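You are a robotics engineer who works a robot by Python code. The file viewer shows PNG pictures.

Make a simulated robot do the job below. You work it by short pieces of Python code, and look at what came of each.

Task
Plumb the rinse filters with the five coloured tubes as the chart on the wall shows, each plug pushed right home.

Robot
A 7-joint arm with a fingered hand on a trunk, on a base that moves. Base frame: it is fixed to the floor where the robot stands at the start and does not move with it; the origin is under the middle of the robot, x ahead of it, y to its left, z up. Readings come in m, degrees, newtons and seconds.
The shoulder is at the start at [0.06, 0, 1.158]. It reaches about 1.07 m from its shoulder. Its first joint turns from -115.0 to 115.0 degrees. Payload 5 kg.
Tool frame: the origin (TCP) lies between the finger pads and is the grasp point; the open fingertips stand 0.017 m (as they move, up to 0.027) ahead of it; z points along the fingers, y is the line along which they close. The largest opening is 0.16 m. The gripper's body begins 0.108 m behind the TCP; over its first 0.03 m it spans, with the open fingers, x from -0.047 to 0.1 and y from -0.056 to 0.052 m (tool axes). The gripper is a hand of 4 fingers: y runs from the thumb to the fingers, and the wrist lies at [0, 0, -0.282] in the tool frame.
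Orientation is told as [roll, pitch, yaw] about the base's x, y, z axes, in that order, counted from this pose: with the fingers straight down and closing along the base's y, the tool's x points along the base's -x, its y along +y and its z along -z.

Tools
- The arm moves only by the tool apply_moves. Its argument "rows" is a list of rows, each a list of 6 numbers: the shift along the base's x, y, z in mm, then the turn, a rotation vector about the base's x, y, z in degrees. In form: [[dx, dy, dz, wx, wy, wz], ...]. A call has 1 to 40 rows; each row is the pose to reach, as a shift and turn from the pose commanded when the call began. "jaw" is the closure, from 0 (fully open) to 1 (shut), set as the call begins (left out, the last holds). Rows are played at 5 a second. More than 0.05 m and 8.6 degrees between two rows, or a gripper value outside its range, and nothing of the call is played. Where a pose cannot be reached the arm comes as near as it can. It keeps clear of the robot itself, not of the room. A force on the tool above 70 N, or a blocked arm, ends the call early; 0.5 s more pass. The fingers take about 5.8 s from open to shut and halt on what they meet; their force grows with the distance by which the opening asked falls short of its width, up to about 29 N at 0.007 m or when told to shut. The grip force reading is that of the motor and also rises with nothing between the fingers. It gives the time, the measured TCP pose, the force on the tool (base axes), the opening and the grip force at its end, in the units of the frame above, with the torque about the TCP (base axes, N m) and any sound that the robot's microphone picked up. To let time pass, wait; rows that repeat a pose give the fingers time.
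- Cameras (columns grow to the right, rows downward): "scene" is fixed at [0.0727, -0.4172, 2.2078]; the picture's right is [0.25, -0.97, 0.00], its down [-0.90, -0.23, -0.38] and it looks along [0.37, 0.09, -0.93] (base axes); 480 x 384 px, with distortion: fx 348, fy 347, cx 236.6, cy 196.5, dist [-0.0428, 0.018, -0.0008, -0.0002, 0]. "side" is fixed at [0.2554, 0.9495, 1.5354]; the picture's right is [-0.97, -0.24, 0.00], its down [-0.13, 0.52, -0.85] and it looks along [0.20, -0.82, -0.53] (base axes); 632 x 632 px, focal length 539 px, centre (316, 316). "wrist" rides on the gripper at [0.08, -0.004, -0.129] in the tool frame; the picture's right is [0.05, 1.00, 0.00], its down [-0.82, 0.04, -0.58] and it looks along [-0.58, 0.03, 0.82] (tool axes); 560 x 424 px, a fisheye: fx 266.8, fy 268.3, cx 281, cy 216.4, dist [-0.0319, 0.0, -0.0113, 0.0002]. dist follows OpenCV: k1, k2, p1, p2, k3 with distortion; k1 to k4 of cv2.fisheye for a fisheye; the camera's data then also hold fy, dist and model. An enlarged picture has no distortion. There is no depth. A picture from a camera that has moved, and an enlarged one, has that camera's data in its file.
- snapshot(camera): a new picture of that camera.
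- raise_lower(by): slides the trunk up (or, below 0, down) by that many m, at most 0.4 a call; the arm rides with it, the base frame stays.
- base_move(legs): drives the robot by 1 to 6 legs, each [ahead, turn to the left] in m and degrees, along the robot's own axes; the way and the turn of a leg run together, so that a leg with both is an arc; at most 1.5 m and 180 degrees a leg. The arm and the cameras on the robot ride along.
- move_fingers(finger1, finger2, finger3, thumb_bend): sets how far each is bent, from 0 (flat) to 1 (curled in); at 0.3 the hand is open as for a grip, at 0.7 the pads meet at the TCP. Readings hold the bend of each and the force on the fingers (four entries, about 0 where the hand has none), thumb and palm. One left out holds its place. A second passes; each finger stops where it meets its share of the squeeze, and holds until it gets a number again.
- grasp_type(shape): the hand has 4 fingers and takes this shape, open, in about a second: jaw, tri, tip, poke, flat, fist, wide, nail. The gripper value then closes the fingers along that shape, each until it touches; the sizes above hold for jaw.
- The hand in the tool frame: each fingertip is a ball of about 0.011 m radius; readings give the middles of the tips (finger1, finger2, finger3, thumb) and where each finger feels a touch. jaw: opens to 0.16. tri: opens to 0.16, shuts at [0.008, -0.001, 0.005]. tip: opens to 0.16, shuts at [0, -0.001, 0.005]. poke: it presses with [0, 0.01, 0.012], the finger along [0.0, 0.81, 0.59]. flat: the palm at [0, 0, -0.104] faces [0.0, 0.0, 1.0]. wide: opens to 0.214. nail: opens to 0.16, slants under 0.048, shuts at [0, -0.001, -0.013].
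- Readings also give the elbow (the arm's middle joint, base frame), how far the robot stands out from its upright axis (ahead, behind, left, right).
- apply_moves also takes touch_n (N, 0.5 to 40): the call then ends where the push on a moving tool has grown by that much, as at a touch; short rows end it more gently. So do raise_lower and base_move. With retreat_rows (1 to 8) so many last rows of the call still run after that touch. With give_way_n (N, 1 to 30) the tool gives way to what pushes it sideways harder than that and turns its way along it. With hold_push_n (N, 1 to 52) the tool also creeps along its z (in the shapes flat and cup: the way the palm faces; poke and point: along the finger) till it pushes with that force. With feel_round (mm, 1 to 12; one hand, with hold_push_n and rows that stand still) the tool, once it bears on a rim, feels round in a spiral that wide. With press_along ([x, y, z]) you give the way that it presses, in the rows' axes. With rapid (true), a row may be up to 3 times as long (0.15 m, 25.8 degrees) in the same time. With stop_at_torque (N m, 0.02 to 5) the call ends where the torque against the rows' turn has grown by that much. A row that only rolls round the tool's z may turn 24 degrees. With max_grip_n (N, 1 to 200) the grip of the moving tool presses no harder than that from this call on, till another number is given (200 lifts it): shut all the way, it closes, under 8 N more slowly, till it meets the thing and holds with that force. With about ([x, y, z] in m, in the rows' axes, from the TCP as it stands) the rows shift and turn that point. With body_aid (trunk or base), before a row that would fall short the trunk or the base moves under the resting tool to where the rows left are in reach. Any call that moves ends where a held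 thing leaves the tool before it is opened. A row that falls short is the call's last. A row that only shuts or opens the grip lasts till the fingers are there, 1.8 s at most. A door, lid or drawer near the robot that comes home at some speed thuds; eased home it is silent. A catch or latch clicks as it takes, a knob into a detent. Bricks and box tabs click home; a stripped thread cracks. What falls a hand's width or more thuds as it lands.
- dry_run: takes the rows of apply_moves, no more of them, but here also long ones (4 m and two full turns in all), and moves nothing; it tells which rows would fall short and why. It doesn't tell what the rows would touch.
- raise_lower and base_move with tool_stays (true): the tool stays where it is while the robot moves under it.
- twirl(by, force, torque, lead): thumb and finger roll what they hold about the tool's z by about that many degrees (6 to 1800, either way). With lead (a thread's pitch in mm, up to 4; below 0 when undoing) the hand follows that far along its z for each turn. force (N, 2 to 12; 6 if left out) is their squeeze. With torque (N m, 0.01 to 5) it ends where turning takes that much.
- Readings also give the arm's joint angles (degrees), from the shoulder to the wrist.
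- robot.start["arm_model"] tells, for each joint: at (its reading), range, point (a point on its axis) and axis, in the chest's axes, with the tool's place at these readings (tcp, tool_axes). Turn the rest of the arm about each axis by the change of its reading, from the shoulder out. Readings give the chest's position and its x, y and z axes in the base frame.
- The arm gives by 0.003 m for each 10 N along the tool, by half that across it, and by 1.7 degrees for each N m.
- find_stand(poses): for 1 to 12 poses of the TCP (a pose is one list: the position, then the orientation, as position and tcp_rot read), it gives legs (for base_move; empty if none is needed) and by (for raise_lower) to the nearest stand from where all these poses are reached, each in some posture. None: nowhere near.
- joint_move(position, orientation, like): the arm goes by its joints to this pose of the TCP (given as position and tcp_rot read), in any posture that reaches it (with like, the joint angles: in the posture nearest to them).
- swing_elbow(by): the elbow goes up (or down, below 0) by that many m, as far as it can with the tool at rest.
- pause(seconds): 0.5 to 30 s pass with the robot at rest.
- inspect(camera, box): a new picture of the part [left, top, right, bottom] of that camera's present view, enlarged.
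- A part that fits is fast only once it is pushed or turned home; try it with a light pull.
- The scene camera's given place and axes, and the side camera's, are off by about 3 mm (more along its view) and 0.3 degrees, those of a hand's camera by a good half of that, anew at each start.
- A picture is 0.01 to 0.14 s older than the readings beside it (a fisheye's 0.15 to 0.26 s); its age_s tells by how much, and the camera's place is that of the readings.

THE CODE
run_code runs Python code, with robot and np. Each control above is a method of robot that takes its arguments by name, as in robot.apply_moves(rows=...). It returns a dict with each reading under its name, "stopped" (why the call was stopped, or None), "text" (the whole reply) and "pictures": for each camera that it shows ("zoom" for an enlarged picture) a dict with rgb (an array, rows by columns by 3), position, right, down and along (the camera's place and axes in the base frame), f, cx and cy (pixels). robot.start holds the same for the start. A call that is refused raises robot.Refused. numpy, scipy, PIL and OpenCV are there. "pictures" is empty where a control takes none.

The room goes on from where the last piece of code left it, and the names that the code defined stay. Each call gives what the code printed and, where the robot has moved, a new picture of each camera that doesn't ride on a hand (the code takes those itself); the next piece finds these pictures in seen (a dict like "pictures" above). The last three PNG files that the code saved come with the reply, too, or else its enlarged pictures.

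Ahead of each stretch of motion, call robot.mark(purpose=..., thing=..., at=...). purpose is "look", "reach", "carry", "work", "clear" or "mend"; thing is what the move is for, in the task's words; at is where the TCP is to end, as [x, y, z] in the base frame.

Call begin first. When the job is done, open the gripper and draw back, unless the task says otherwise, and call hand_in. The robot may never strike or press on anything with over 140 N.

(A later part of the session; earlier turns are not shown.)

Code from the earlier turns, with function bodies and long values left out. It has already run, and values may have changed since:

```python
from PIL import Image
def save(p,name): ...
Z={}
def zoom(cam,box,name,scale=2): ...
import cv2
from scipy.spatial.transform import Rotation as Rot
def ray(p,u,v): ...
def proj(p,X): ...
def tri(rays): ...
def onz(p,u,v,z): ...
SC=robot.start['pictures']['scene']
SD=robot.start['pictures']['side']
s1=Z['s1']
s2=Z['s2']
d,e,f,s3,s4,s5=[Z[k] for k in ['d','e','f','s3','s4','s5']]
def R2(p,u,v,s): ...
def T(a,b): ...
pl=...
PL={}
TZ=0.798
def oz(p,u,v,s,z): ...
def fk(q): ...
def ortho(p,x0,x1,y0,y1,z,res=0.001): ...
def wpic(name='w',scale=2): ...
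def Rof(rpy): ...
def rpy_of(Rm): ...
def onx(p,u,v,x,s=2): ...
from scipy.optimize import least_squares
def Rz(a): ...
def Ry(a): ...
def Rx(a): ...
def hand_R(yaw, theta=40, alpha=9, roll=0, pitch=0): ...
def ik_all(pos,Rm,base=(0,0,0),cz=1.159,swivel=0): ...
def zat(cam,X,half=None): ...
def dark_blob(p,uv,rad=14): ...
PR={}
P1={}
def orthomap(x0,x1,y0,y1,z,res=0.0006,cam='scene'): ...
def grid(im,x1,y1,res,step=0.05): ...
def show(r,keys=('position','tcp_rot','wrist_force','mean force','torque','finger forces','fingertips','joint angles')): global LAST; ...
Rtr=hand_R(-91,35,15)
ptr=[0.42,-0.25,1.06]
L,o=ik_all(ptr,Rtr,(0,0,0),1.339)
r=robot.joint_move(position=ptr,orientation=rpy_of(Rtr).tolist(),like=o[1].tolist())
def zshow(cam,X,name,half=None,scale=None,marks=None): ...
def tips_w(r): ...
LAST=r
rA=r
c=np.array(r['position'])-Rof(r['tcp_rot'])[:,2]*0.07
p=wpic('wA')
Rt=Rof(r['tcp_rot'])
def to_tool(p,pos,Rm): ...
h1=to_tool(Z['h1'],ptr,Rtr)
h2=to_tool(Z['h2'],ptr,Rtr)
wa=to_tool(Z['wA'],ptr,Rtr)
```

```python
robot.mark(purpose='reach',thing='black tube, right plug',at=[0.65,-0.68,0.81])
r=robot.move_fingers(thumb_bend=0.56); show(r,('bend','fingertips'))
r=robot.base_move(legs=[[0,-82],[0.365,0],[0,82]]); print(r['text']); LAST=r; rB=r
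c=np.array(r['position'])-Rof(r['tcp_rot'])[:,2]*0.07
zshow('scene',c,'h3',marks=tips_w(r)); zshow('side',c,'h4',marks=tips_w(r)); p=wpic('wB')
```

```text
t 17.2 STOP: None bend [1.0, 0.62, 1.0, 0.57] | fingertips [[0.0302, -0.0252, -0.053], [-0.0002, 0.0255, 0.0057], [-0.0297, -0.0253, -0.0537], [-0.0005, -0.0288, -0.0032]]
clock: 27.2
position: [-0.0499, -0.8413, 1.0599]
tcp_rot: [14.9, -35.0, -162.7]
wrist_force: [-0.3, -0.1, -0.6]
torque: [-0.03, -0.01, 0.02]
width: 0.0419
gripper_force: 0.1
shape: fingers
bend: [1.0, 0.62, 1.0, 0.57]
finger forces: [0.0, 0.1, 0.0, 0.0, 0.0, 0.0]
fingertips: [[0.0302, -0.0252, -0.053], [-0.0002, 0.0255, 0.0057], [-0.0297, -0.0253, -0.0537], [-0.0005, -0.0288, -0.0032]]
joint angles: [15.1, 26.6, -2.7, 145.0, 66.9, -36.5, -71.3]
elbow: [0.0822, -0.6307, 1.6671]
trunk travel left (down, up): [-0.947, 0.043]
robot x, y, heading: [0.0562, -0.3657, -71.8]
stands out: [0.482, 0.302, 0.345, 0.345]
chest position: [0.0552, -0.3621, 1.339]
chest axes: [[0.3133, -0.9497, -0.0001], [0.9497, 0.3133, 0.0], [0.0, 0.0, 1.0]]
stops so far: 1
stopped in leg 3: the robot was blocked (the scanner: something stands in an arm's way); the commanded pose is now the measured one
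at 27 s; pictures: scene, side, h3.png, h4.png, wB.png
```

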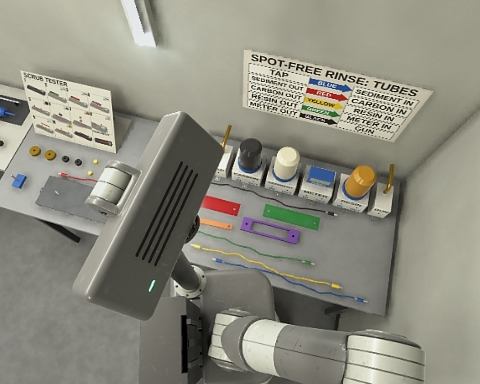

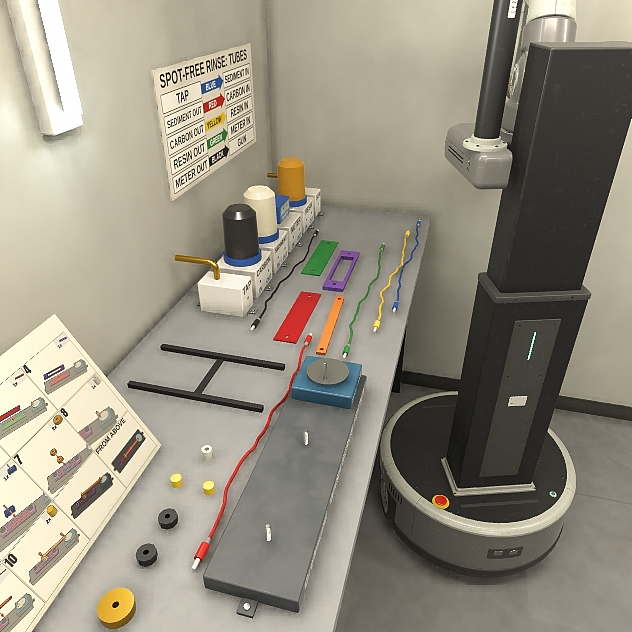

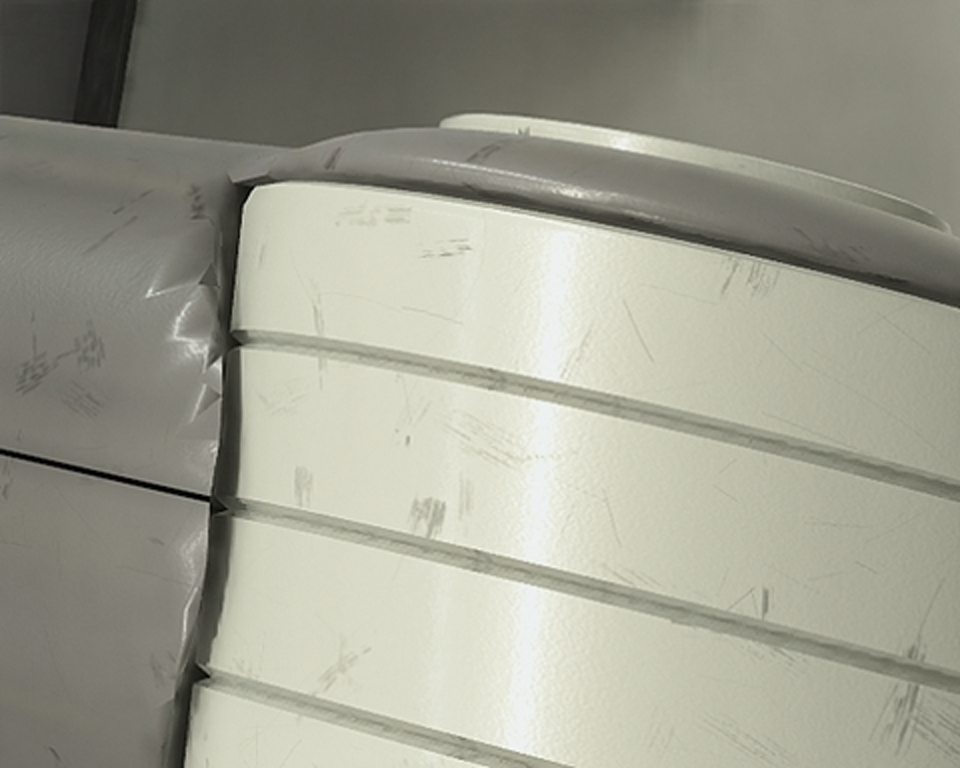

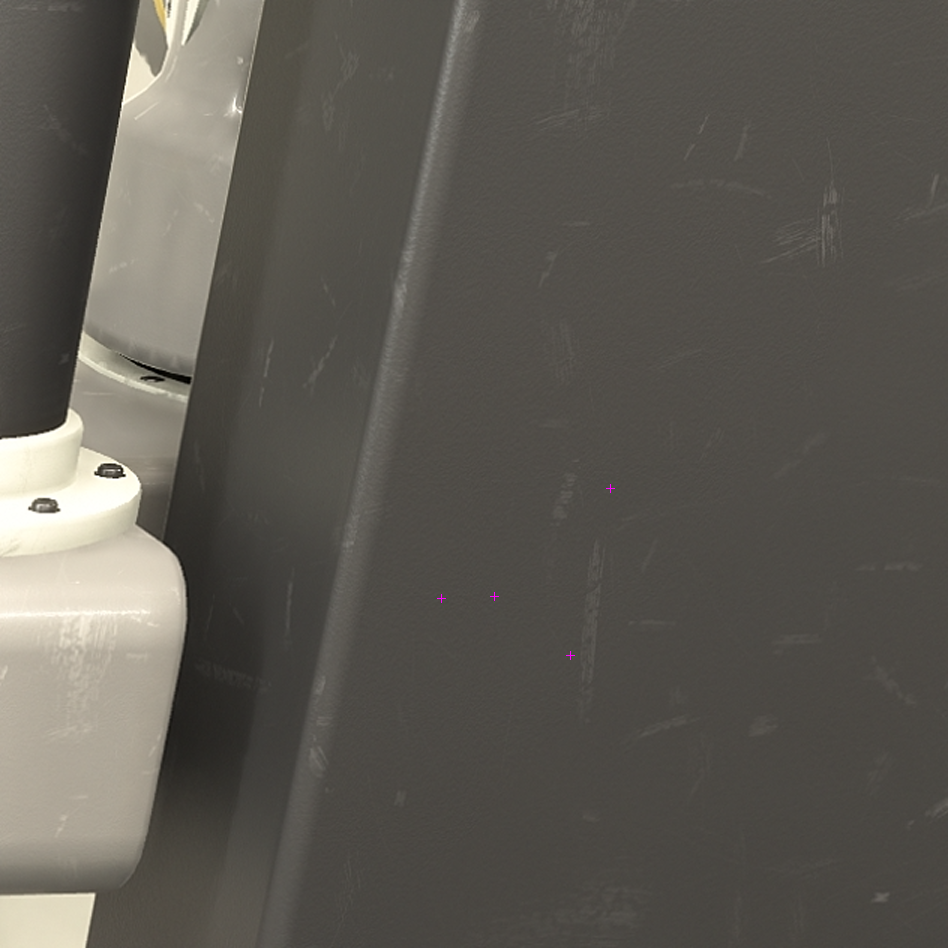

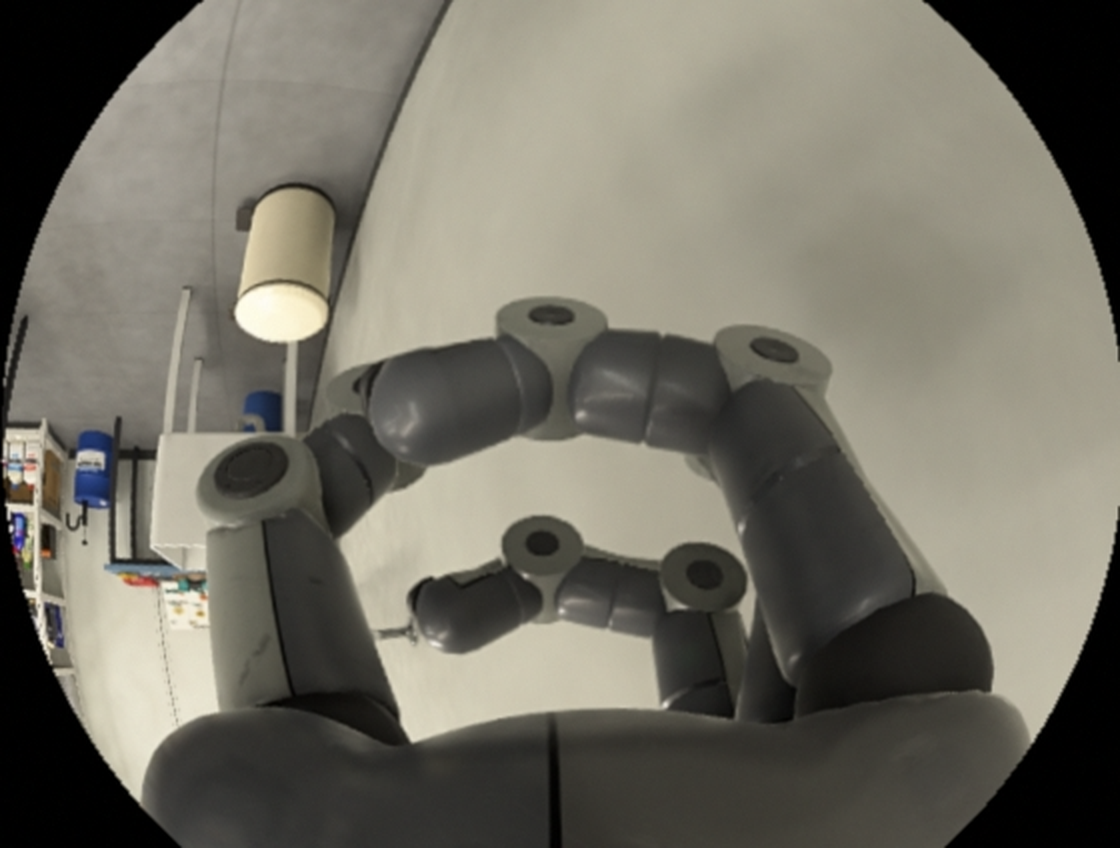

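```python
from scipy.spatial.transform import Slerp
from scipy.ndimage import gaussian_filter1d
CMD={'p':np.array(LAST['position'],float),'R':Rof(LAST['tcp_rot'])}
def sync(r): CMD['p']=np.array(r['position'],float); CMD['R']=Rof(r['tcp_rot'])
GO=np.array([0,0.0,-0.0005])   # pinch point in the tool frame
def gpos(): return CMD['p']+CMD['R']@GO
def plan(wps,step=0.03,dang=7.0,blend=0.02,ease=True):
    Ps=[gpos()]+[np.array(w[0],float) for w in wps]; Rs=[CMD['R']]
    for w in wps: Rs.append(Rs[-1] if w[1] is None else w[1])
    rs=Rot.from_matrix(np.array(Rs)); ts=[0]
    for i in range(1,len(Ps)):
        st=wps[i-1][2] if len(wps[i-1])>2 else step
        ts.append(ts[-1]+max(np.linalg.norm(Ps[i]-Ps[i-1])/st,np.degrees((rs[i]*rs[i-1].inv()).magnitude())/dang,1e-3))
    Tt=ts[-1]; N=2000; tt=np.linspace(0,Tt,N)
    pp=np.stack([np.interp(tt,ts,[p[k] for p in Ps]) for k in range(3)],1)
    if len(wps)>1 and blend>0:
        sg=min(0.6*N/Tt,N/10); pad=int(4*sg)+1
        ext=np.vstack([2*pp[0]-pp[pad:0:-1],pp,2*pp[-1]-pp[-2:-pad-2:-1]])
        pp=gaussian_filter1d(ext,sg,axis=0)[pad:-pad]
    n=int(np.ceil(Tt+(1 if ease and Tt>2 else 0))); w=np.ones(n)
    if ease and Tt>2: w[0]=w[-1]=0.5
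    tq=np.minimum(np.cumsum(w)/w.sum()*Tt,Tt); sl=Slerp(ts,rs); out=[]
    for t in tq:
        Rm=sl(t).as_matrix(); g=np.array([np.interp(t,tt,pp[:,k]) for k in range(3)]); out.append((g-Rm@GO,Rm))
    return out
def torows(ps): return [list(map(float,np.r_[(p-CMD['p'])*1000,np.degrees(Rot.from_matrix(Rm@CMD['R'].T).as_rotvec())])) for p,Rm in ps]
def go(wps,step=0.03,dang=7.0,blend=0.02,hold=0,quiet=False,**kw):
    ps=plan(wps,step,dang,blend); ps+= [ps[-1]]*hold
    for i in range(0,len(ps),40):
        ch=ps[i:i+40]; r=robot.apply_moves(rows=torows(ch),**kw)
        if r['stopped'] or 'hold_push_n' in kw or 'give_way_n' in kw: sync(r); break
        CMD['p'],CMD['R']=ch[-1]
    global LAST; LAST=r
    if not quiet: show(r)
    tail=[l for l in r['text'].split('\n') if l.split(':')[0] not in r]
    if tail: print('   TEXT',tail)
    er=np.array(r['position'])-CMD['p']; ea=np.degrees(Rot.from_matrix(Rof(r['tcp_rot'])@CMD['R'].T).magnitude())
    print('   track err mm',np.round(er*1000,1),'deg',round(ea,2))
    return r
def dry(wps,**k):
    ps=plan(wps,**k); ps=ps[::-1][::int(np.ceil(len(ps)/40))][::-1]
    print(robot.dry_run(rows=torows(ps))['text'])
robot.mark(purpose='mend',thing='clear the side wall for the base turn',at=[-0.035,-0.775,1.0])
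r=go([([-0.035,-0.775,1.0],None)])
robot.mark(purpose='reach',thing='black tube, right plug',at=[0.65,-0.68,0.81])
r=robot.base_move(legs=[[0,72]]); print(r['text']); LAST=r; sync(r); rB=r
c=np.array(r['position'])-Rof(r['tcp_rot'])[:,2]*0.07
zshow('scene',c,'h3',marks=tips_w(r)); zshow('side',c,'h4',marks=tips_w(r)); p=wpic('wB')
```

```text
t 28.1 STOP: None position [-0.0452, -0.8237, 1.0439] | tcp_rot [14.9, -35.0, -162.8] | wrist_force [-0.7, 0.4, 0.1] | torque [-0.01, 0.02, 0.0] | finger forces [0.1, 0.0, 0.1, 0.1, 0.1, 0.0] | fingertips [[0.0302, -0.0252, -0.053], [-0.0002, 0.0255, 0.0057], [-0.0297, -0.0253, -0.0537], [-0.0005, -0.0288, -0.0032]] | joint angles [15.5, 29.1, -1.4, 146.8, 63.6, -40.0, -64.3]
   EXTRA {'out of reach, approached as far as the arm can': 'row 2 (row 2: joint 4 at its end (1 is at the shoulder); short by 0.013 m and 0.0 degrees)', "joints allow a turn about the tool's z of": [250.0, -270.0], 'stops so far': 1}
   track err mm [-10.  -48.5  44.3] deg 0.1
clock: 31.6
position: [0.4667, -0.5951, 1.0429]
tcp_rot: [14.7, -34.9, -89.6]
wrist_force: [-0.5, 0.4, 0.3]
torque: [0.04, -0.02, 0.0]
width: 0.0419
gripper_force: 0.1
shape: fingers
bend: [1.0, 0.62, 1.0, 0.57]
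finger forces: [0.0, 0.1, 0.0, 0.1, 0.0, 0.0]
fingertips: [[0.0302, -0.0252, -0.053], [-0.0002, 0.0255, 0.0057], [-0.0297, -0.0253, -0.0537], [-0.0005, -0.0288, -0.0032]]
joint angles: [15.6, 29.2, -1.5, 146.8, 63.4, -40.0, -64.2]
elbow: [0.3272, -0.4174, 1.6584]
trunk travel left (down, up): [-0.947, 0.043]
robot x, y, heading: [0.0552, -0.363, 0.8]
stands out: [0.469, 0.302, 0.345, 0.345]
chest position: [0.0552, -0.3623, 1.339]
chest axes: [[0.9998, 0.0216, 0.0], [-0.0216, 0.9998, 0.0002], [0.0, -0.0002, 1.0]]
stops so far: 1
at 32 s; pictures: scene, side, h3.png, h4.png, wB.png
```

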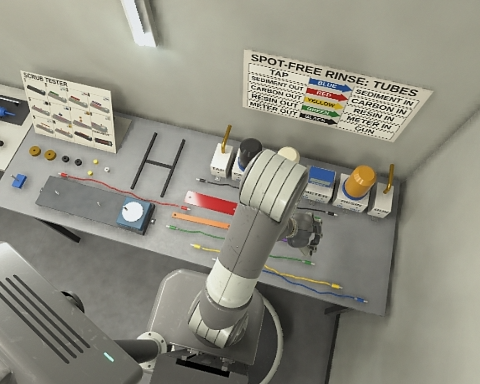

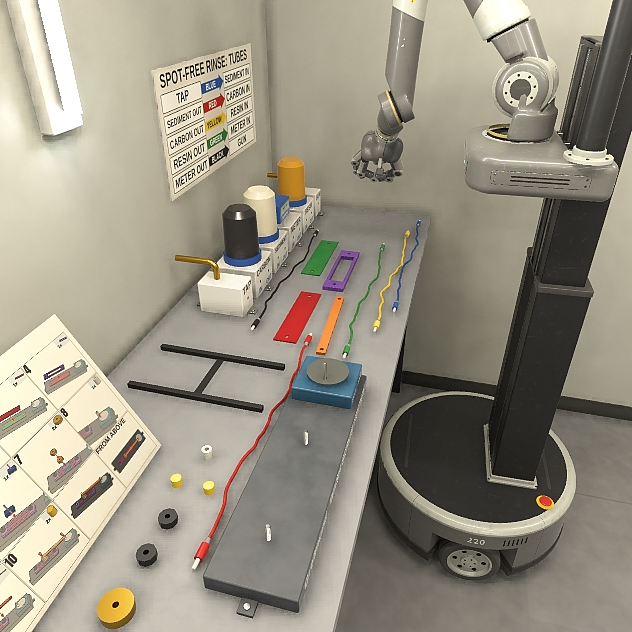

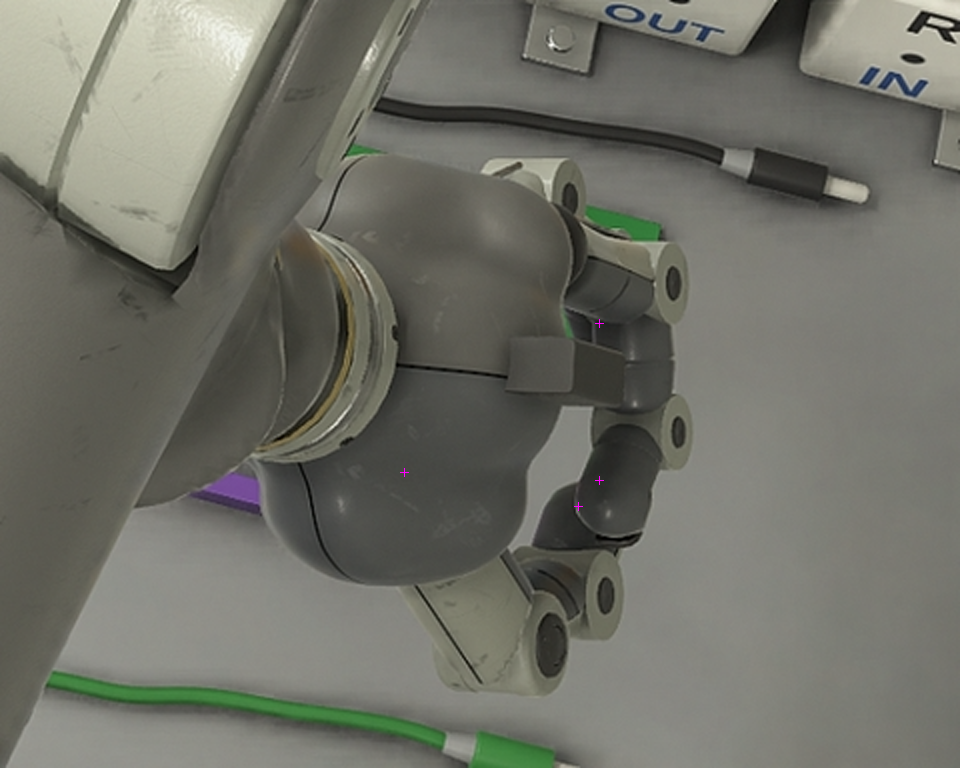

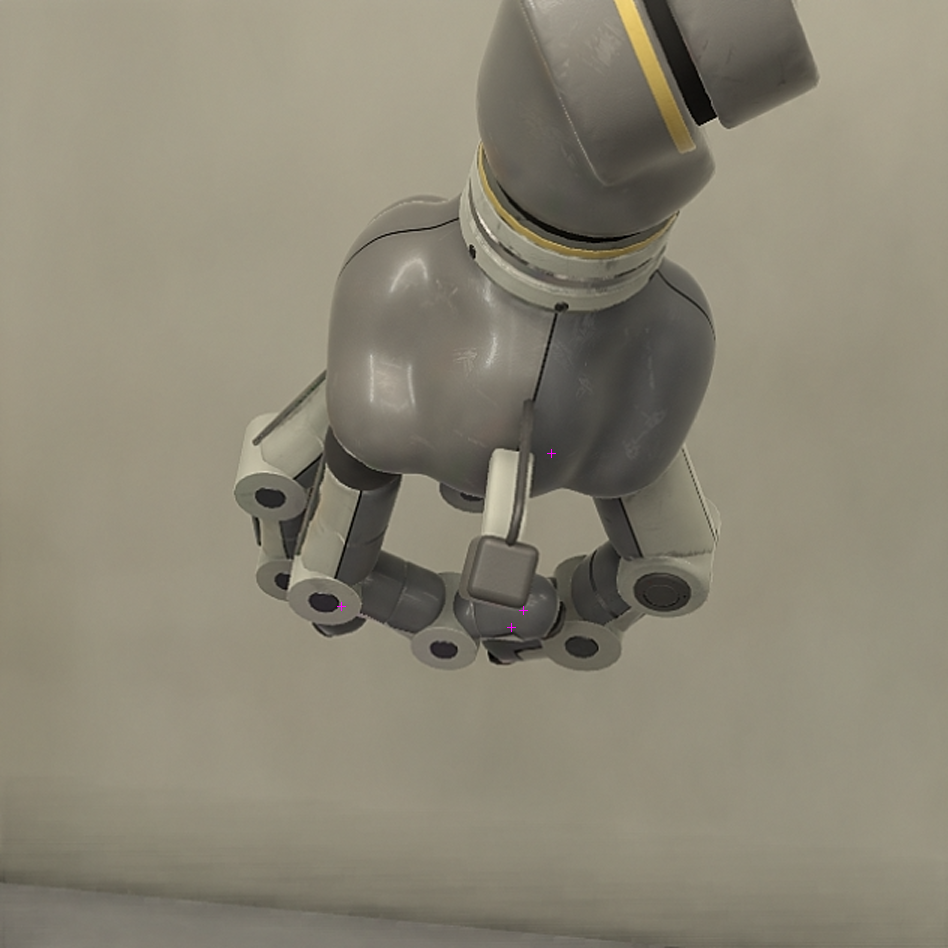

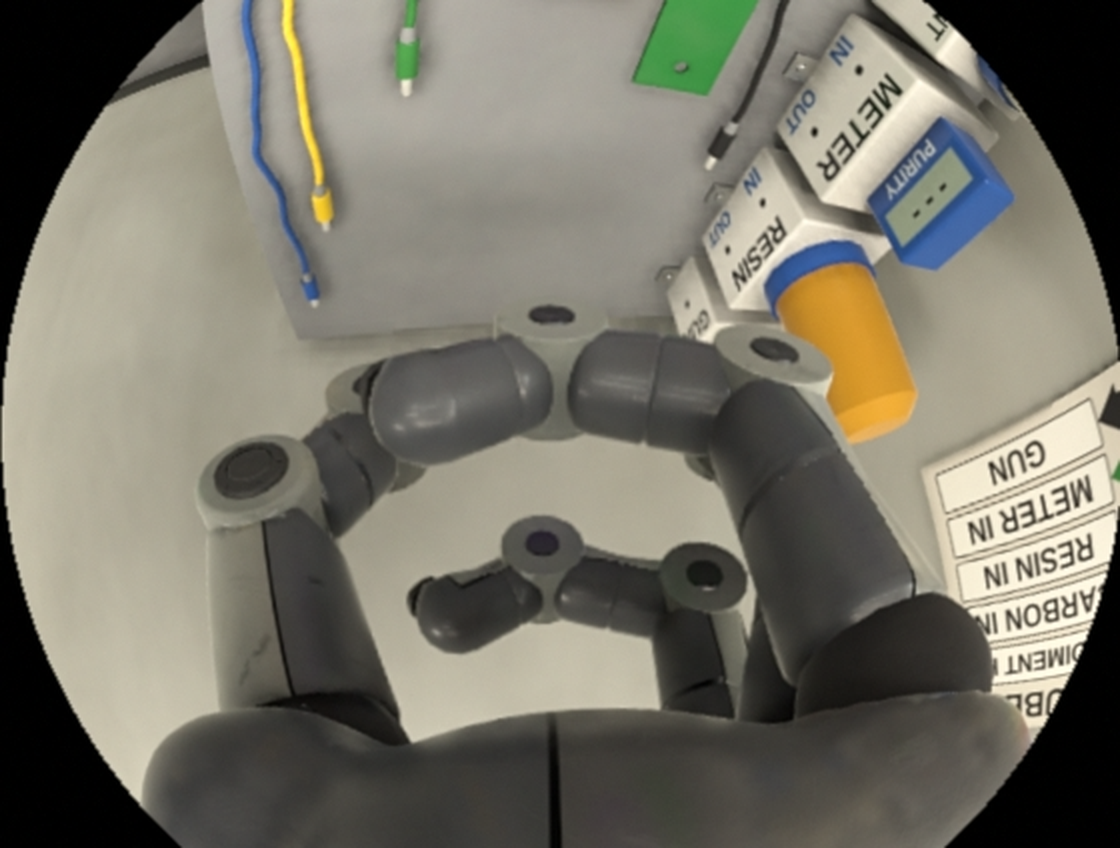

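```python
def campose(p): return np.array(p['position'],float),np.stack([p['right'],p['down'],p['along']],1)
def orth(M):
    U,_,V=np.linalg.svd(M); return U@V
def cdir(p,u,v,s=1,refine=0):
    uv=(np.array([u,v],float)+.5)/s-.5
    if refine: uv=dark_blob(p,uv,refine)[0]
    o,dd=ray(p,*uv); c=np.linalg.solve(campose(p)[1],dd); return c/np.linalg.norm(c)
WP0=np.array([0.0812,-0.004,-0.128]); WR0=orth(np.stack([[0.052,0.9987,0],[-0.815,0.0425,-0.578],[-0.577,0.030,0.816]],1))
POSES={}; OBS=[]
def addpose(n,r,wp=None):
    POSES[n]={'p':np.array(r['position'],float),'R':Rof(r['tcp_rot']),'w':None if wp is None else (campose(wp)[0],orth(campose(wp)[1]))}
addpose('A',rA,Z['wA']); addpose('B',rB,Z['wB'])
LM={k:P1[k].copy() for k in P1}
LM.update({'redRh':np.array([0.5729,-0.2805,0.8012]),'orRh':np.array([0.4895,-0.2778,0.8057]),'puLh':np.array([0.5183,-0.3475,0.8098]),'puRh':np.array([0.5141,-0.5483,0.8098]),'grRh':np.array([0.5964,-0.6257,0.8013]),'grLh':np.array([0.6015,-0.4251,0.8009]),
 'redLh':np.array([0.5778,-0.0795,0.8009]),'orLh':np.array([0.4833,-0.0424,0.8052])})
for k in PR:
    for cam,(o,dd),b in (('scene',PR[k][0],SC),('side',PR[k][1],SD)):
        c=np.linalg.solve(campose(b)[1],dd); OBS.append((cam,None,k,c/np.linalg.norm(c),0.0002))
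for k,a,b in [('redLh',(d,322,218,2),(s1,836,916,1.5)),('redRh',(d,674,311,2),(s3,81,223,1.5)),('orLh',(d,203,357,2),(s3,187,681,1.5)),('orRh',(d,630,450,2),(s3,339,247,1.5)),('puLh',(d,771,428,2),(s3,296,120,1.5)),('puRh',(e,184,166,2),(s4,37,575,1.5)),('grRh',(e,351,62,2),(s2,719,632,1.5)),('grLh',(d,946,325,2),(s2,578,870,1.5))]:
    OBS.append(('scene',None,k,cdir(*a),0.0005)); OBS.append(('side',None,k,cdir(*b),0.0004))
for k in ['redL','greenR','yellowR','blueR','blackR','blueL']:
    LM[k]=PL[k][0].copy(); a,b=pl[k][0]; OBS.append(('scene',None,k,cdir(*a),0.0007)); OBS.append(('side',None,k,cdir(*b),0.0005))
for k,u,v,rf in [('TAP',922,35,5),('CI',867,111,5),('CO',828,163,5),('SI',779,222,4),('SO',751,263,0),('redRh',702,59,0),('orRh',590,44,0),('puLh',609,127,0),('grLh',673,191,0),('puRh',557,281,0),('blueL',348,13,0)]:
    OBS.append(('wrist','A',k,cdir(Z['wA'],u,v,2,rf),0.001 if rf else 0.002))
for k,u,v,rf in [('MI',858,70,5),('MO',814,131,5),('RI',762,202,4),('RO',727,250,4),('GUN',686,303,3),('grRh',681,66,0),('greenR',407,94,0),('yellowR',326,229,0),('blueR',315,305,0),('blackR',708,167,0)]:
    OBS.append(('wrist','B',k,cdir(Z['wB'],u,v,2,rf),0.001 if rf else 0.002))
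HJ={'cPIP':[0.036,-0.044],'cDIP':[-0.005,-0.035],'f2PIP':[0.058,-0.049],'tPIPA':[-0.063,-0.046],'tDIPA':[-0.041,-0.013],'tPIPB':[-0.07,-0.048],'tDIPB':[-0.05,-0.013]}
HW={'PIP':0.013,'DIP':0.013,'tPIP':0.014,'tDIP':0.013}
def H(j,x,s): return ('H',j,x,s,('t' if j[0]=='t' else '')+('PIP' if 'PIP' in j else 'DIP'))
for ps_,cam,img,s,lst in [('A','scene','h1',2,[(H('cPIP',-.03,-1),665,284),(H('cDIP',-.03,-1),670,435),(H('f2PIP',0,-1),587,200),(H('tPIPA',0,-1),538,624),(H('tDIPA',0,-1),628,567),(H('cDIP',.03,-1),508,428)]),
 ('A','side','h2',1.5,[(H('cPIP',.03,1),291,630),(H('cDIP',.03,1),442,687),(H('f2PIP',0,1),226,496),(H('tPIPA',0,1),689,620)]),
 ('A','wrist','wA',2,[(H('cPIP',.03,1),774,350),(H('cDIP',.03,1),551,315),(H('cPIP',-.03,1),703,573),(H('cDIP',-.03,1),542,543),(H('tPIPA',0,1),278,462)]),
 ('B','scene','h3',2,[(H('cPIP',-.03,-1),673,283),(H('cDIP',-.03,-1),678,432),(H('tPIPB',0,-1),551,646),(H('tDIPB',0,-1),606,595)]),
 ('B','side','h4',1.5,[(H('cPIP',.03,1),323,602),(H('cDIP',.03,1),444,649),(H('f2PIP',0,1),269,496),(H('tPIPB',0,1),662,592),(H('tDIPB',0,1),582,646)]),
 ('B','wrist','wB',2,[(H('tPIPB',0,1),251,469)])]:
    for h,u,v in lst: OBS.append((cam,ps_,h,cdir(Z[img],u,v,s),0.003 if cam=='wrist' else 0.0005))
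CAL={}
def BA(verbose=True):
    idx={}; x0=[]
    def add(n,v): idx[n]=slice(len(x0),len(x0)+len(v)); x0.extend(v)
    for c in ['scene','side','wrist','wrep']: add(c,[0]*6)
    for n in POSES: add(('P',n),[0]*6)
    for n in LM: add(('L',n),list(LM[n]))
    for n in HJ: add(('J',n),list(HJ[n]))
    for n in HW: add(('W',n),[HW[n]])
    def rv(v): return cv2.Rodrigues(np.array(v,float))[0]
    def unpack(x):
        C={}
        for c,b in (('scene',SC),('side',SD)):
            o,M=campose(b); M=orth(M); v=x[idx[c]]; C[c]=(o+M@v[:3],M@rv(v[3:]))
        for c in ('wrist','wrep'):
            v=x[idx[c]]; C[c]=(WP0+WR0@v[:3],WR0@rv(v[3:]))
        Pz={n:(P['p']+x[idx[('P',n)]][:3],rv(x[idx[('P',n)]][3:])@P['R']) for n,P in POSES.items()}
        return C,Pz
    def res(x,split=False):
        C,Pz=unpack(x); out=[]
        for cam,pn,k,c,sg in OBS:
            if isinstance(k,tuple):
                yz=x[idx[('J',k[1])]]; X=Pz[pn][0]+Pz[pn][1]@np.array([k[2]+k[3]*x[idx[('W',k[4])]][0],yz[0],yz[1]])
            else: X=x[idx[('L',k)]]
            o,M=C[cam]
            if cam=='wrist': o=Pz[pn][0]+Pz[pn][1]@o; M=Pz[pn][1]@M
            v=M.T@(X-o); v=v/np.linalg.norm(v); out.append((v-c)/sg)
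        if split: return out
        for c,s in (('scene',1),('side',1),('wrist',0.6)):
            out.append(x[idx[c]]/(s*np.array([.003,.003,.005,.004,.004,.004])))
        out.append(x[idx['wrep']]/np.array([.001]*3+[.002]*3))
        for n,P in POSES.items():
            out.append(x[idx[('P',n)]]/np.array([.0008]*3+[.0025]*3))
            if P['w'] is not None:
                out.append((Pz[n][0]+Pz[n][1]@C['wrep'][0]-P['w'][0])/0.0008)
                out.append(cv2.Rodrigues(Pz[n][1]@C['wrep'][1]@P['w'][1].T)[0].ravel()/0.0025)
        zs=np.array([x[idx[('L',k)]][2] for k in P1]); out.append((zs-zs.mean())/0.0002)
        return np.concatenate(out)
    o=least_squares(res,np.array(x0,float),x_scale=0.001,loss='soft_l1',f_scale=2.0,max_nfev=25)
    x=o.x; C,Pz=unpack(x); CAL.update(C); CAL['poses']=Pz
    for n in LM: LM[n]=x[idx[('L',n)]].copy()
    sd=np.sqrt(np.diag(np.linalg.pinv(o.jac.T@o.jac)))
    if verbose:
        print('cost',o.cost,'n',len(OBS))
        for c in ['scene','side','wrist','wrep']: print(c,np.round(x[idx[c]][:3]*1000,1),np.round(np.degrees(x[idx[c]][3:]),2))
        for n in POSES: print(n,np.round(x[idx[('P',n)]][:3]*1000,1),np.round(np.degrees(x[idx[('P',n)]][3:]),2))
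        for n in LM: print(n,LM[n],np.round(sd[idx[('L',n)]]*1000,1))
        print({n:x[idx[('J',n)]] for n in HJ},{n:x[idx[('W',n)]] for n in HW})
        for ob,rr in zip(OBS,res(x,True)):
            if np.linalg.norm(rr)>3: print('outlier',ob[:3],np.round(rr,1))
BA()
```

```text
cost 16.266104736379784 n 94
scene [-0.1 -4.   3.6] [-0.06 -0.1  -0.16]
side [-0.3 -0.2  2.1] [-0.08  0.04 -0.04]
wrist [-1.5  0.9  0.6] [-0.21  0.09  0.14]
wrep [ 0.2  0.7 -0.2] [ 0.01 -0.02 -0.04]
A [0.2 0.3 0.4] [-0.06 -0.29  0.02]
B [-0.4 -0.3  0.1] [-0.03  0.05 -0.05]
TAP [ 0.7078 -0.1707  0.837 ] [2.1 1.5 2.2]
CI [ 0.7056 -0.2628  0.837 ] [2.1 1.5 2.2]
CO [ 0.704  -0.3289  0.837 ] [2.1 1.5 2.1]
SI [ 0.7018 -0.4129  0.837 ] [2.1 1.5 2.1]
SO [ 0.7003 -0.479   0.837 ] [2.2 1.6 2.2]
MI [ 0.6983 -0.5631  0.8371] [2.2 1.6 2.1]
MO [ 0.6967 -0.6293  0.837 ] [2.2 1.7 2.2]
RI [ 0.6948 -0.7135  0.837 ] [2.3 1.8 2.2]
RO [ 0.6932 -0.7794  0.837 ] [2.3 1.9 2.2]
GUN [ 0.6909 -0.8717  0.837 ] [2.4 2.1 2.2]
redRh [ 0.573  -0.2774  0.8014] [2.1 1.6 2.2]
orRh [ 0.4898 -0.2751  0.8057] [2.  1.5 2.2]
puLh [ 0.5186 -0.3447  0.8098] [2.1 1.6 2.2]
puRh [ 0.5147 -0.5451  0.8096] [2.2 1.7 2.2]
grRh [ 0.5968 -0.6217  0.801 ] [2.3 1.8 2.3]
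grLh [ 0.6016 -0.4218  0.8006] [2.2 1.7 2.3]
redLh [ 0.5775 -0.0771  0.8013] [2.1 1.7 2.3]
orLh [ 0.4832 -0.0403  0.8056] [2.  1.6 2.2]
redL [0.54   0.5355 0.8036] [2.3 2.4 3. ]
greenR [ 0.4218 -0.6534  0.8047] [2.2 1.9 2.3]
yellowR [ 0.3546 -0.7752  0.8054] [2.3 2.1 2.3]
blueR [ 0.3253 -0.8785  0.8054] [2.4 2.4 2.3]
blackR [ 0.6533 -0.7112  0.8053] [2.4 2.1 2.5]
blueL [ 0.3403 -0.2456  0.8048] [2.  1.6 2.2]
{'cPIP': array([ 0.0347, -0.0467]), 'cDIP': array([-0.0055, -0.037 ]), 'f2PIP': array([ 0.0578, -0.0505]), 'tPIPA': array([-0.0613, -0.0506]), 'tDIPA': array([-0.0413, -0.0152]), 'tPIPB': array([-0.0671, -0.0533]), 'tDIPB': array([-0.0505, -0.0166])} {'PIP': array([0.0121]), 'DIP': array([0.0116]), 'tPIP': array([0.0146]), 'tDIP': array([0.0134])}
at 32 s; pictures: none, as the robot has not moved
```

```python
def fix(p,cam):
    c=dict(p)
    if cam=='wrist':
        o,M=campose(p); M=orth(M); Rt=M@CAL['wrep'][1].T; t=o-Rt@CAL['wrep'][0]
        o=t+Rt@CAL['wrist'][0]; M=Rt@CAL['wrist'][1]
    else: o,M=CAL[cam]
    c['position']=o; c['right'],c['down'],c['along']=M.T; return c
_zat=zat
def zat(cam,X,half=None): return fix(_zat(cam,X,half),cam)
def go(wps,step=0.03,dang=7.0,blend=0.02,hold=0,quiet=False,keys=('position','tcp_rot','wrist_force','mean force','finger forces','joint angles'),**kw):
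    global LAST
    ps=plan(wps,step,dang,blend); ps+= [ps[-1]]*hold
    for i in range(0,len(ps),40):
        ch=ps[i:i+40]; r=robot.apply_moves(rows=torows(ch),**kw)
        short=any('out of reach' in k for k in r)
        if short: r['stopped']=r['stopped'] or 'SHORT'
        if r['stopped'] or 'hold_push_n' in kw or 'give_way_n' in kw: sync(r); break
        CMD['p'],CMD['R']=ch[-1]
    LAST=r
    if not quiet: show(r,keys)
    tail=[l for l in r['text'].split('\n') if l.split(':')[0] not in r]
    if tail: print('   TEXT',tail)
    er=np.array(r['position'])-CMD['p']; ea=np.degrees(Rot.from_matrix(Rof(r['tcp_rot'])@CMD['R'].T).as_rotvec())
    print('   track err mm',np.round(er*1000,1),'deg',np.round(ea,1))
    return r
def U(yaw): return np.array([np.cos(np.radians(yaw)),np.sin(np.radians(yaw)),0])
UP=np.array([0,0,1.])
TH,ALP=35,13
def HR(yaw,roll=0,pitch=0,theta=None): return hand_R(yaw,TH if theta is None else theta,ALP,roll,pitch)
GO=np.array([0,0.004,0.0])
g0=LM['blackR']-0.0365*U(-91.5)
f2=g0+0.0205*U(-1.5); gd=f2-0.0255*U(-73.5+90); gd[2]=TZ+0.011
print(g0,gd)
wps=[([0.62,-0.675,0.90],HR(-75)),(gd+0.03*UP,HR(-73.5),0.02)]
dry(wps)
robot.mark(purpose='reach',thing='black tube, right plug',at=gd.tolist())
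r=robot.move_fingers(thumb_bend=0.60,finger2=0.60)
r=go(wps); print(r['fingertips'],r['bend']); rC=r
c=gpos()
zshow('scene',c,'h5',marks=tips_w(r)); zshow('side',c,'h6',marks=tips_w(r)); p=wpic('wC')
```

```text
[ 0.6542 -0.6747  0.8053] [ 0.6503 -0.6825  0.809 ]
every row is in reach
fingertips at the last pose, as now bent (base frame): [[0.597, -0.646, 0.86], [0.672, -0.677, 0.839], [0.611, -0.693, 0.894], [0.619, -0.694, 0.837]]
t 35.6 STOP: None position [0.6443, -0.6848, 0.8385] | tcp_rot [12.8, -34.9, -73.3] | wrist_force [-0.2, 0.2, -0.6] | finger forces [0.0, 0.0, 0.0, 0.0, 0.0, 0.0] | joint angles [24.5, 67.7, -0.9, 104.3, 42.0, -34.3, -69.7]
   EXTRA {"joints allow a turn about the tool's z of": [280.0, -250.0], 'stops so far': 1}
   track err mm [-2.4 -0.7  0.2] deg [0.  0.2 0.1]
[[0.0302, -0.0252, -0.053], [-0.0001, 0.0303, 0.006], [-0.0297, -0.0253, -0.0537], [0.0004, -0.022, -0.005]] [1.0, 0.6, 1.0, 0.61]
at 36 s; pictures: scene, side, h5.png, h6.png, wC.png
```

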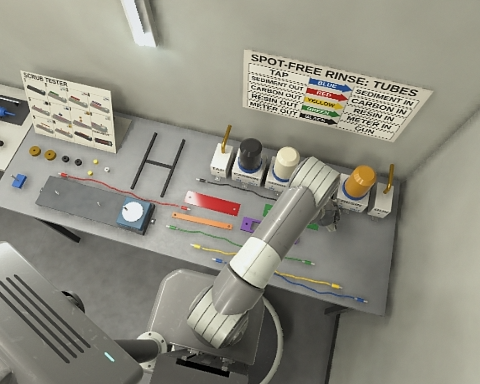

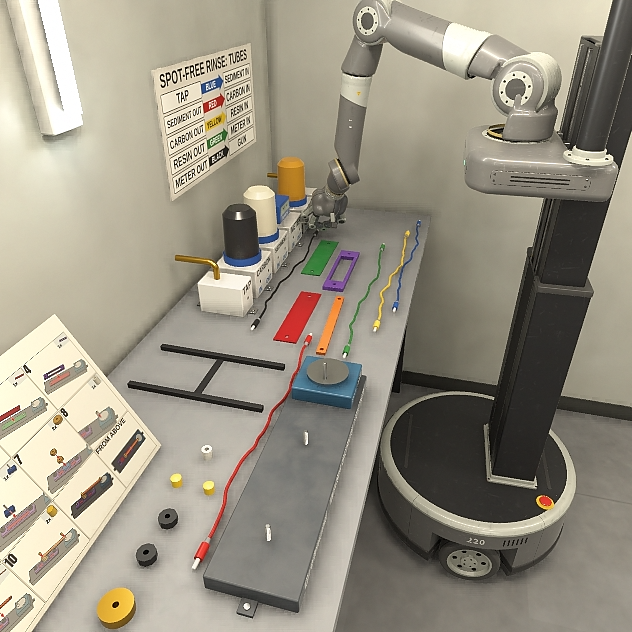

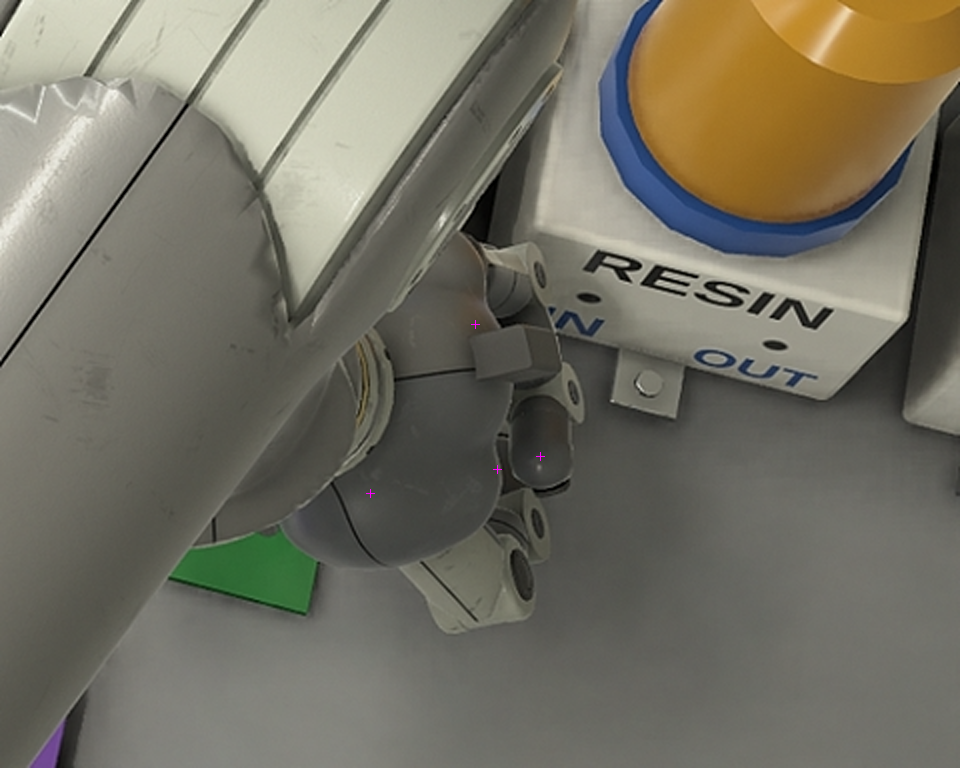

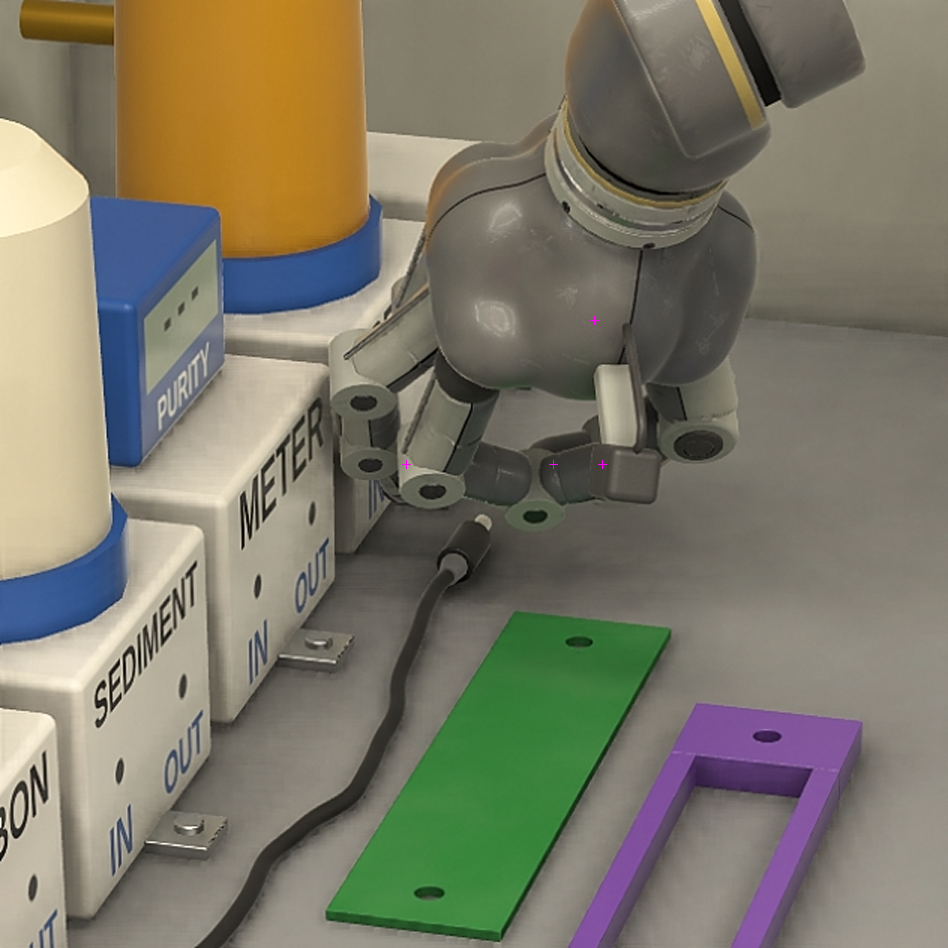

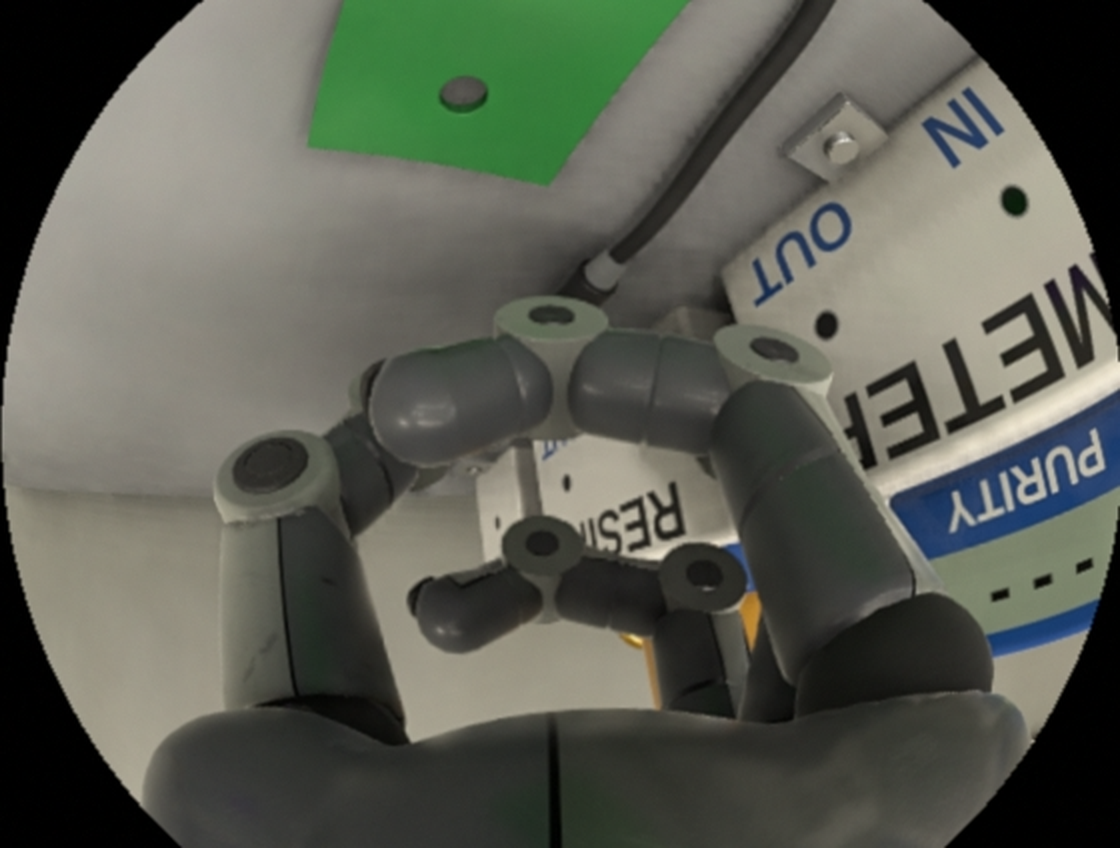

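```python
addpose('C',rC,Z['wC'])
for k,u,v,rf in [('MI',1013,201,12),('MO',826,325,11),('RO',566,483,6),('GUN',497,522,4),('grRh',463,94,0)]:
    OBS.append(('wrist','C',k,cdir(Z['wC'],u,v,2,rf),0.001 if rf else 0.002))
LM['blackRt']=PL['blackR'][1].copy(); a,b=pl['blackR'][1]
OBS.append(('scene',None,'blackRt',cdir(Z['h3'],724,158,2),0.0007)); OBS.append(('side',None,'blackRt',cdir(*b),0.0007)); OBS.append(('wrist','C','blackRt',cdir(Z['wC'],614,262,2),0.004))
HJ.update({'f2PIPC':[0.06,-0.05],'f2DIPC':[0.049,-0.012],'tPIPC':[-0.064,-0.05]})
for ps_,cam,img,s,lst in [('C','scene','h5',2,[(H('cPIP',-.03,-1),540,274),(H('cDIP',-.03,-1),573,392),(H('tPIPC',0,-1),521,574)]),
 ('C','side','h6',1.5,[(H('cPIP',.03,1),432,491),(H('cDIP',.03,1),535,516),(H('f2PIPC',0,1),364,403),(H('f2DIPC',0,1),370,465),(H('tPIPC',0,1),697,444)]),
 ('C','wrist','wC',2,[(H('tPIPC',0,1),269,464)])]:
    for h,u,v in lst: OBS.append((cam,ps_,h,cdir(Z[img],u,v,s),0.003 if cam=='wrist' else 0.0005))
BA()
pC,RC=CAL['poses']['C']; print('cmd',CMD['p'],'est',pC)
for n in ['f2PIPC','f2DIPC']: print(n,pC+RC@np.r_[0,HJ[n]])
print('f2',pC+RC@np.array(rC['fingertips'][1]))
```

```text
cost 23.58269192602622 n 111
scene [-1.6 -4.4  4.5] [-0.1  -0.03 -0.19]
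side [ 0.3 -0.5  3.4] [-0.07  0.04 -0.1 ]
wrist [-1.7  1.2  1.2] [-0.22  0.08  0.14]
wrep [ 0.5  0.4 -0.1] [ 0.02 -0.02 -0.03]
A [0.  0.3 0.5] [-0.04 -0.26  0.06]
B [-0.5 -0.2  0.2] [0.01 0.08 0.  ]
C [ 0.4  0.  -0.4] [-0.06 -0.06 -0.12]
TAP [ 0.7071 -0.1711  0.8372] [1.6 1.3 1.8]
CI [ 0.705  -0.2631  0.8372] [1.6 1.3 1.8]
CO [ 0.7034 -0.3292  0.8372] [1.7 1.3 1.8]
SI [ 0.7013 -0.4131  0.8372] [1.7 1.3 1.8]
SO [ 0.6998 -0.4791  0.8372] [1.7 1.3 1.8]
MI [ 0.6978 -0.5632  0.8372] [1.7 1.3 1.8]
MO [ 0.6963 -0.6294  0.8372] [1.7 1.3 1.8]
RI [ 0.6944 -0.7135  0.8372] [1.8 1.4 1.8]
RO [ 0.6928 -0.7795  0.8372] [1.8 1.5 1.8]
GUN [ 0.6907 -0.8717  0.8371] [1.9 1.6 1.8]
redRh [ 0.5724 -0.2778  0.8018] [1.7 1.4 1.9]
orRh [ 0.4893 -0.2755  0.8061] [1.7 1.4 1.9]
puLh [ 0.5181 -0.3451  0.8102] [1.7 1.4 1.9]
puRh [ 0.5143 -0.5452  0.81  ] [1.8 1.5 1.9]
grRh [ 0.5964 -0.6219  0.8014] [1.7 1.4 2. ]
grLh [ 0.6011 -0.422   0.801 ] [1.7 1.4 2. ]
redLh [ 0.5768 -0.0777  0.8015] [1.7 1.5 2. ]
orLh [ 0.4826 -0.041   0.8059] [1.7 1.5 1.9]
redL [0.5393 0.5341 0.8032] [2.  2.1 2.6]
greenR [ 0.4215 -0.6535  0.8053] [1.9 1.6 2.1]
yellowR [ 0.3545 -0.7753  0.8059] [1.9 1.8 2.1]
blueR [ 0.3252 -0.8785  0.8059] [2.  2.  2.1]
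blackR [ 0.6529 -0.7112  0.8056] [1.9 1.8 2.1]
blueL [ 0.34   -0.2461  0.8053] [1.7 1.4 2. ]
blackRt [ 0.6537 -0.6608  0.8052] [2.  1.7 2.2]
{'cPIP': array([ 0.0345, -0.0462]), 'cDIP': array([-0.0056, -0.0364]), 'f2PIP': array([ 0.0577, -0.05  ]), 'tPIPA': array([-0.0613, -0.0505]), 'tDIPA': array([-0.0414, -0.015 ]), 'tPIPB': array([-0.0671, -0.0532]), 'tDIPB': array([-0.0505, -0.0166]), 'f2PIPC': array([ 0.0586, -0.0484]), 'f2DIPC': array([ 0.0469, -0.009 ]), 'tPIPC': array([-0.0631, -0.0513])} {'PIP': array([0.0116]), 'DIP': array([0.011]), 'tPIP': array([0.0143]), 'tDIP': array([0.0133])}
cmd [ 0.6467 -0.6841  0.8383] est [ 0.6447 -0.6848  0.8381]
f2PIPC [ 0.68   -0.6372  0.889 ]
f2DIPC [ 0.6843 -0.6595  0.8566]
f2 [ 0.6742 -0.6756  0.8389]
at 36 s; pictures: none, as the robot has not moved
```

```python
CMD['p']=pC.copy()
g=gpos(); print(g)
r=go([(g+[-0.001,0,-0.02],None,0.005),(g+[-0.002,0,-0.034],None,0.002)],touch_n=3,keys=('position','tcp_rot','wrist_force','torque','finger forces','fingertips'))
print(tips_w(r))
c=gpos(); zshow('side',c,'h6',marks=tips_w(r)); p=wpic('w')
```

```text
[ 0.6483 -0.6832  0.8388]
t 38.0 STOP: stopped in row 10: the force on the tool changed by as much as was asked; the commanded pose now lies on the row's line, as far along as the tool got position [0.6443, -0.6837, 0.8143] | tcp_rot [12.8, -34.7, -73.4] | wrist_force [0.9, 0.3, 0.8] | torque [0.02, -0.01, 0.01] | finger forces [0.1, 0.0, 0.0, 0.0, 0.0, 0.0] | fingertips [[0.0302, -0.0252, -0.053], [-0.0001, 0.0303, 0.006], [-0.0297, -0.0253, -0.0537], [-0.0001, -0.0224, -0.007]]
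   EXTRA {"joints allow a turn about the tool's z of": [260.0, -240.0], 'stops so far': 1, 'stopped in row 10': "the force on the tool changed by as much as was asked; the commanded pose now lies on the row's line, as far along as the tool got"}
   track err mm [0. 0. 0.] deg [0. 0. 0.]
[[ 0.5949 -0.6451  0.835 ]
 [ 0.6738 -0.6745  0.8151]
 [ 0.6086 -0.692   0.8697]
 [ 0.6216 -0.6894  0.8159]]
at 38 s; pictures: scene, side, h6.png, w.png
```

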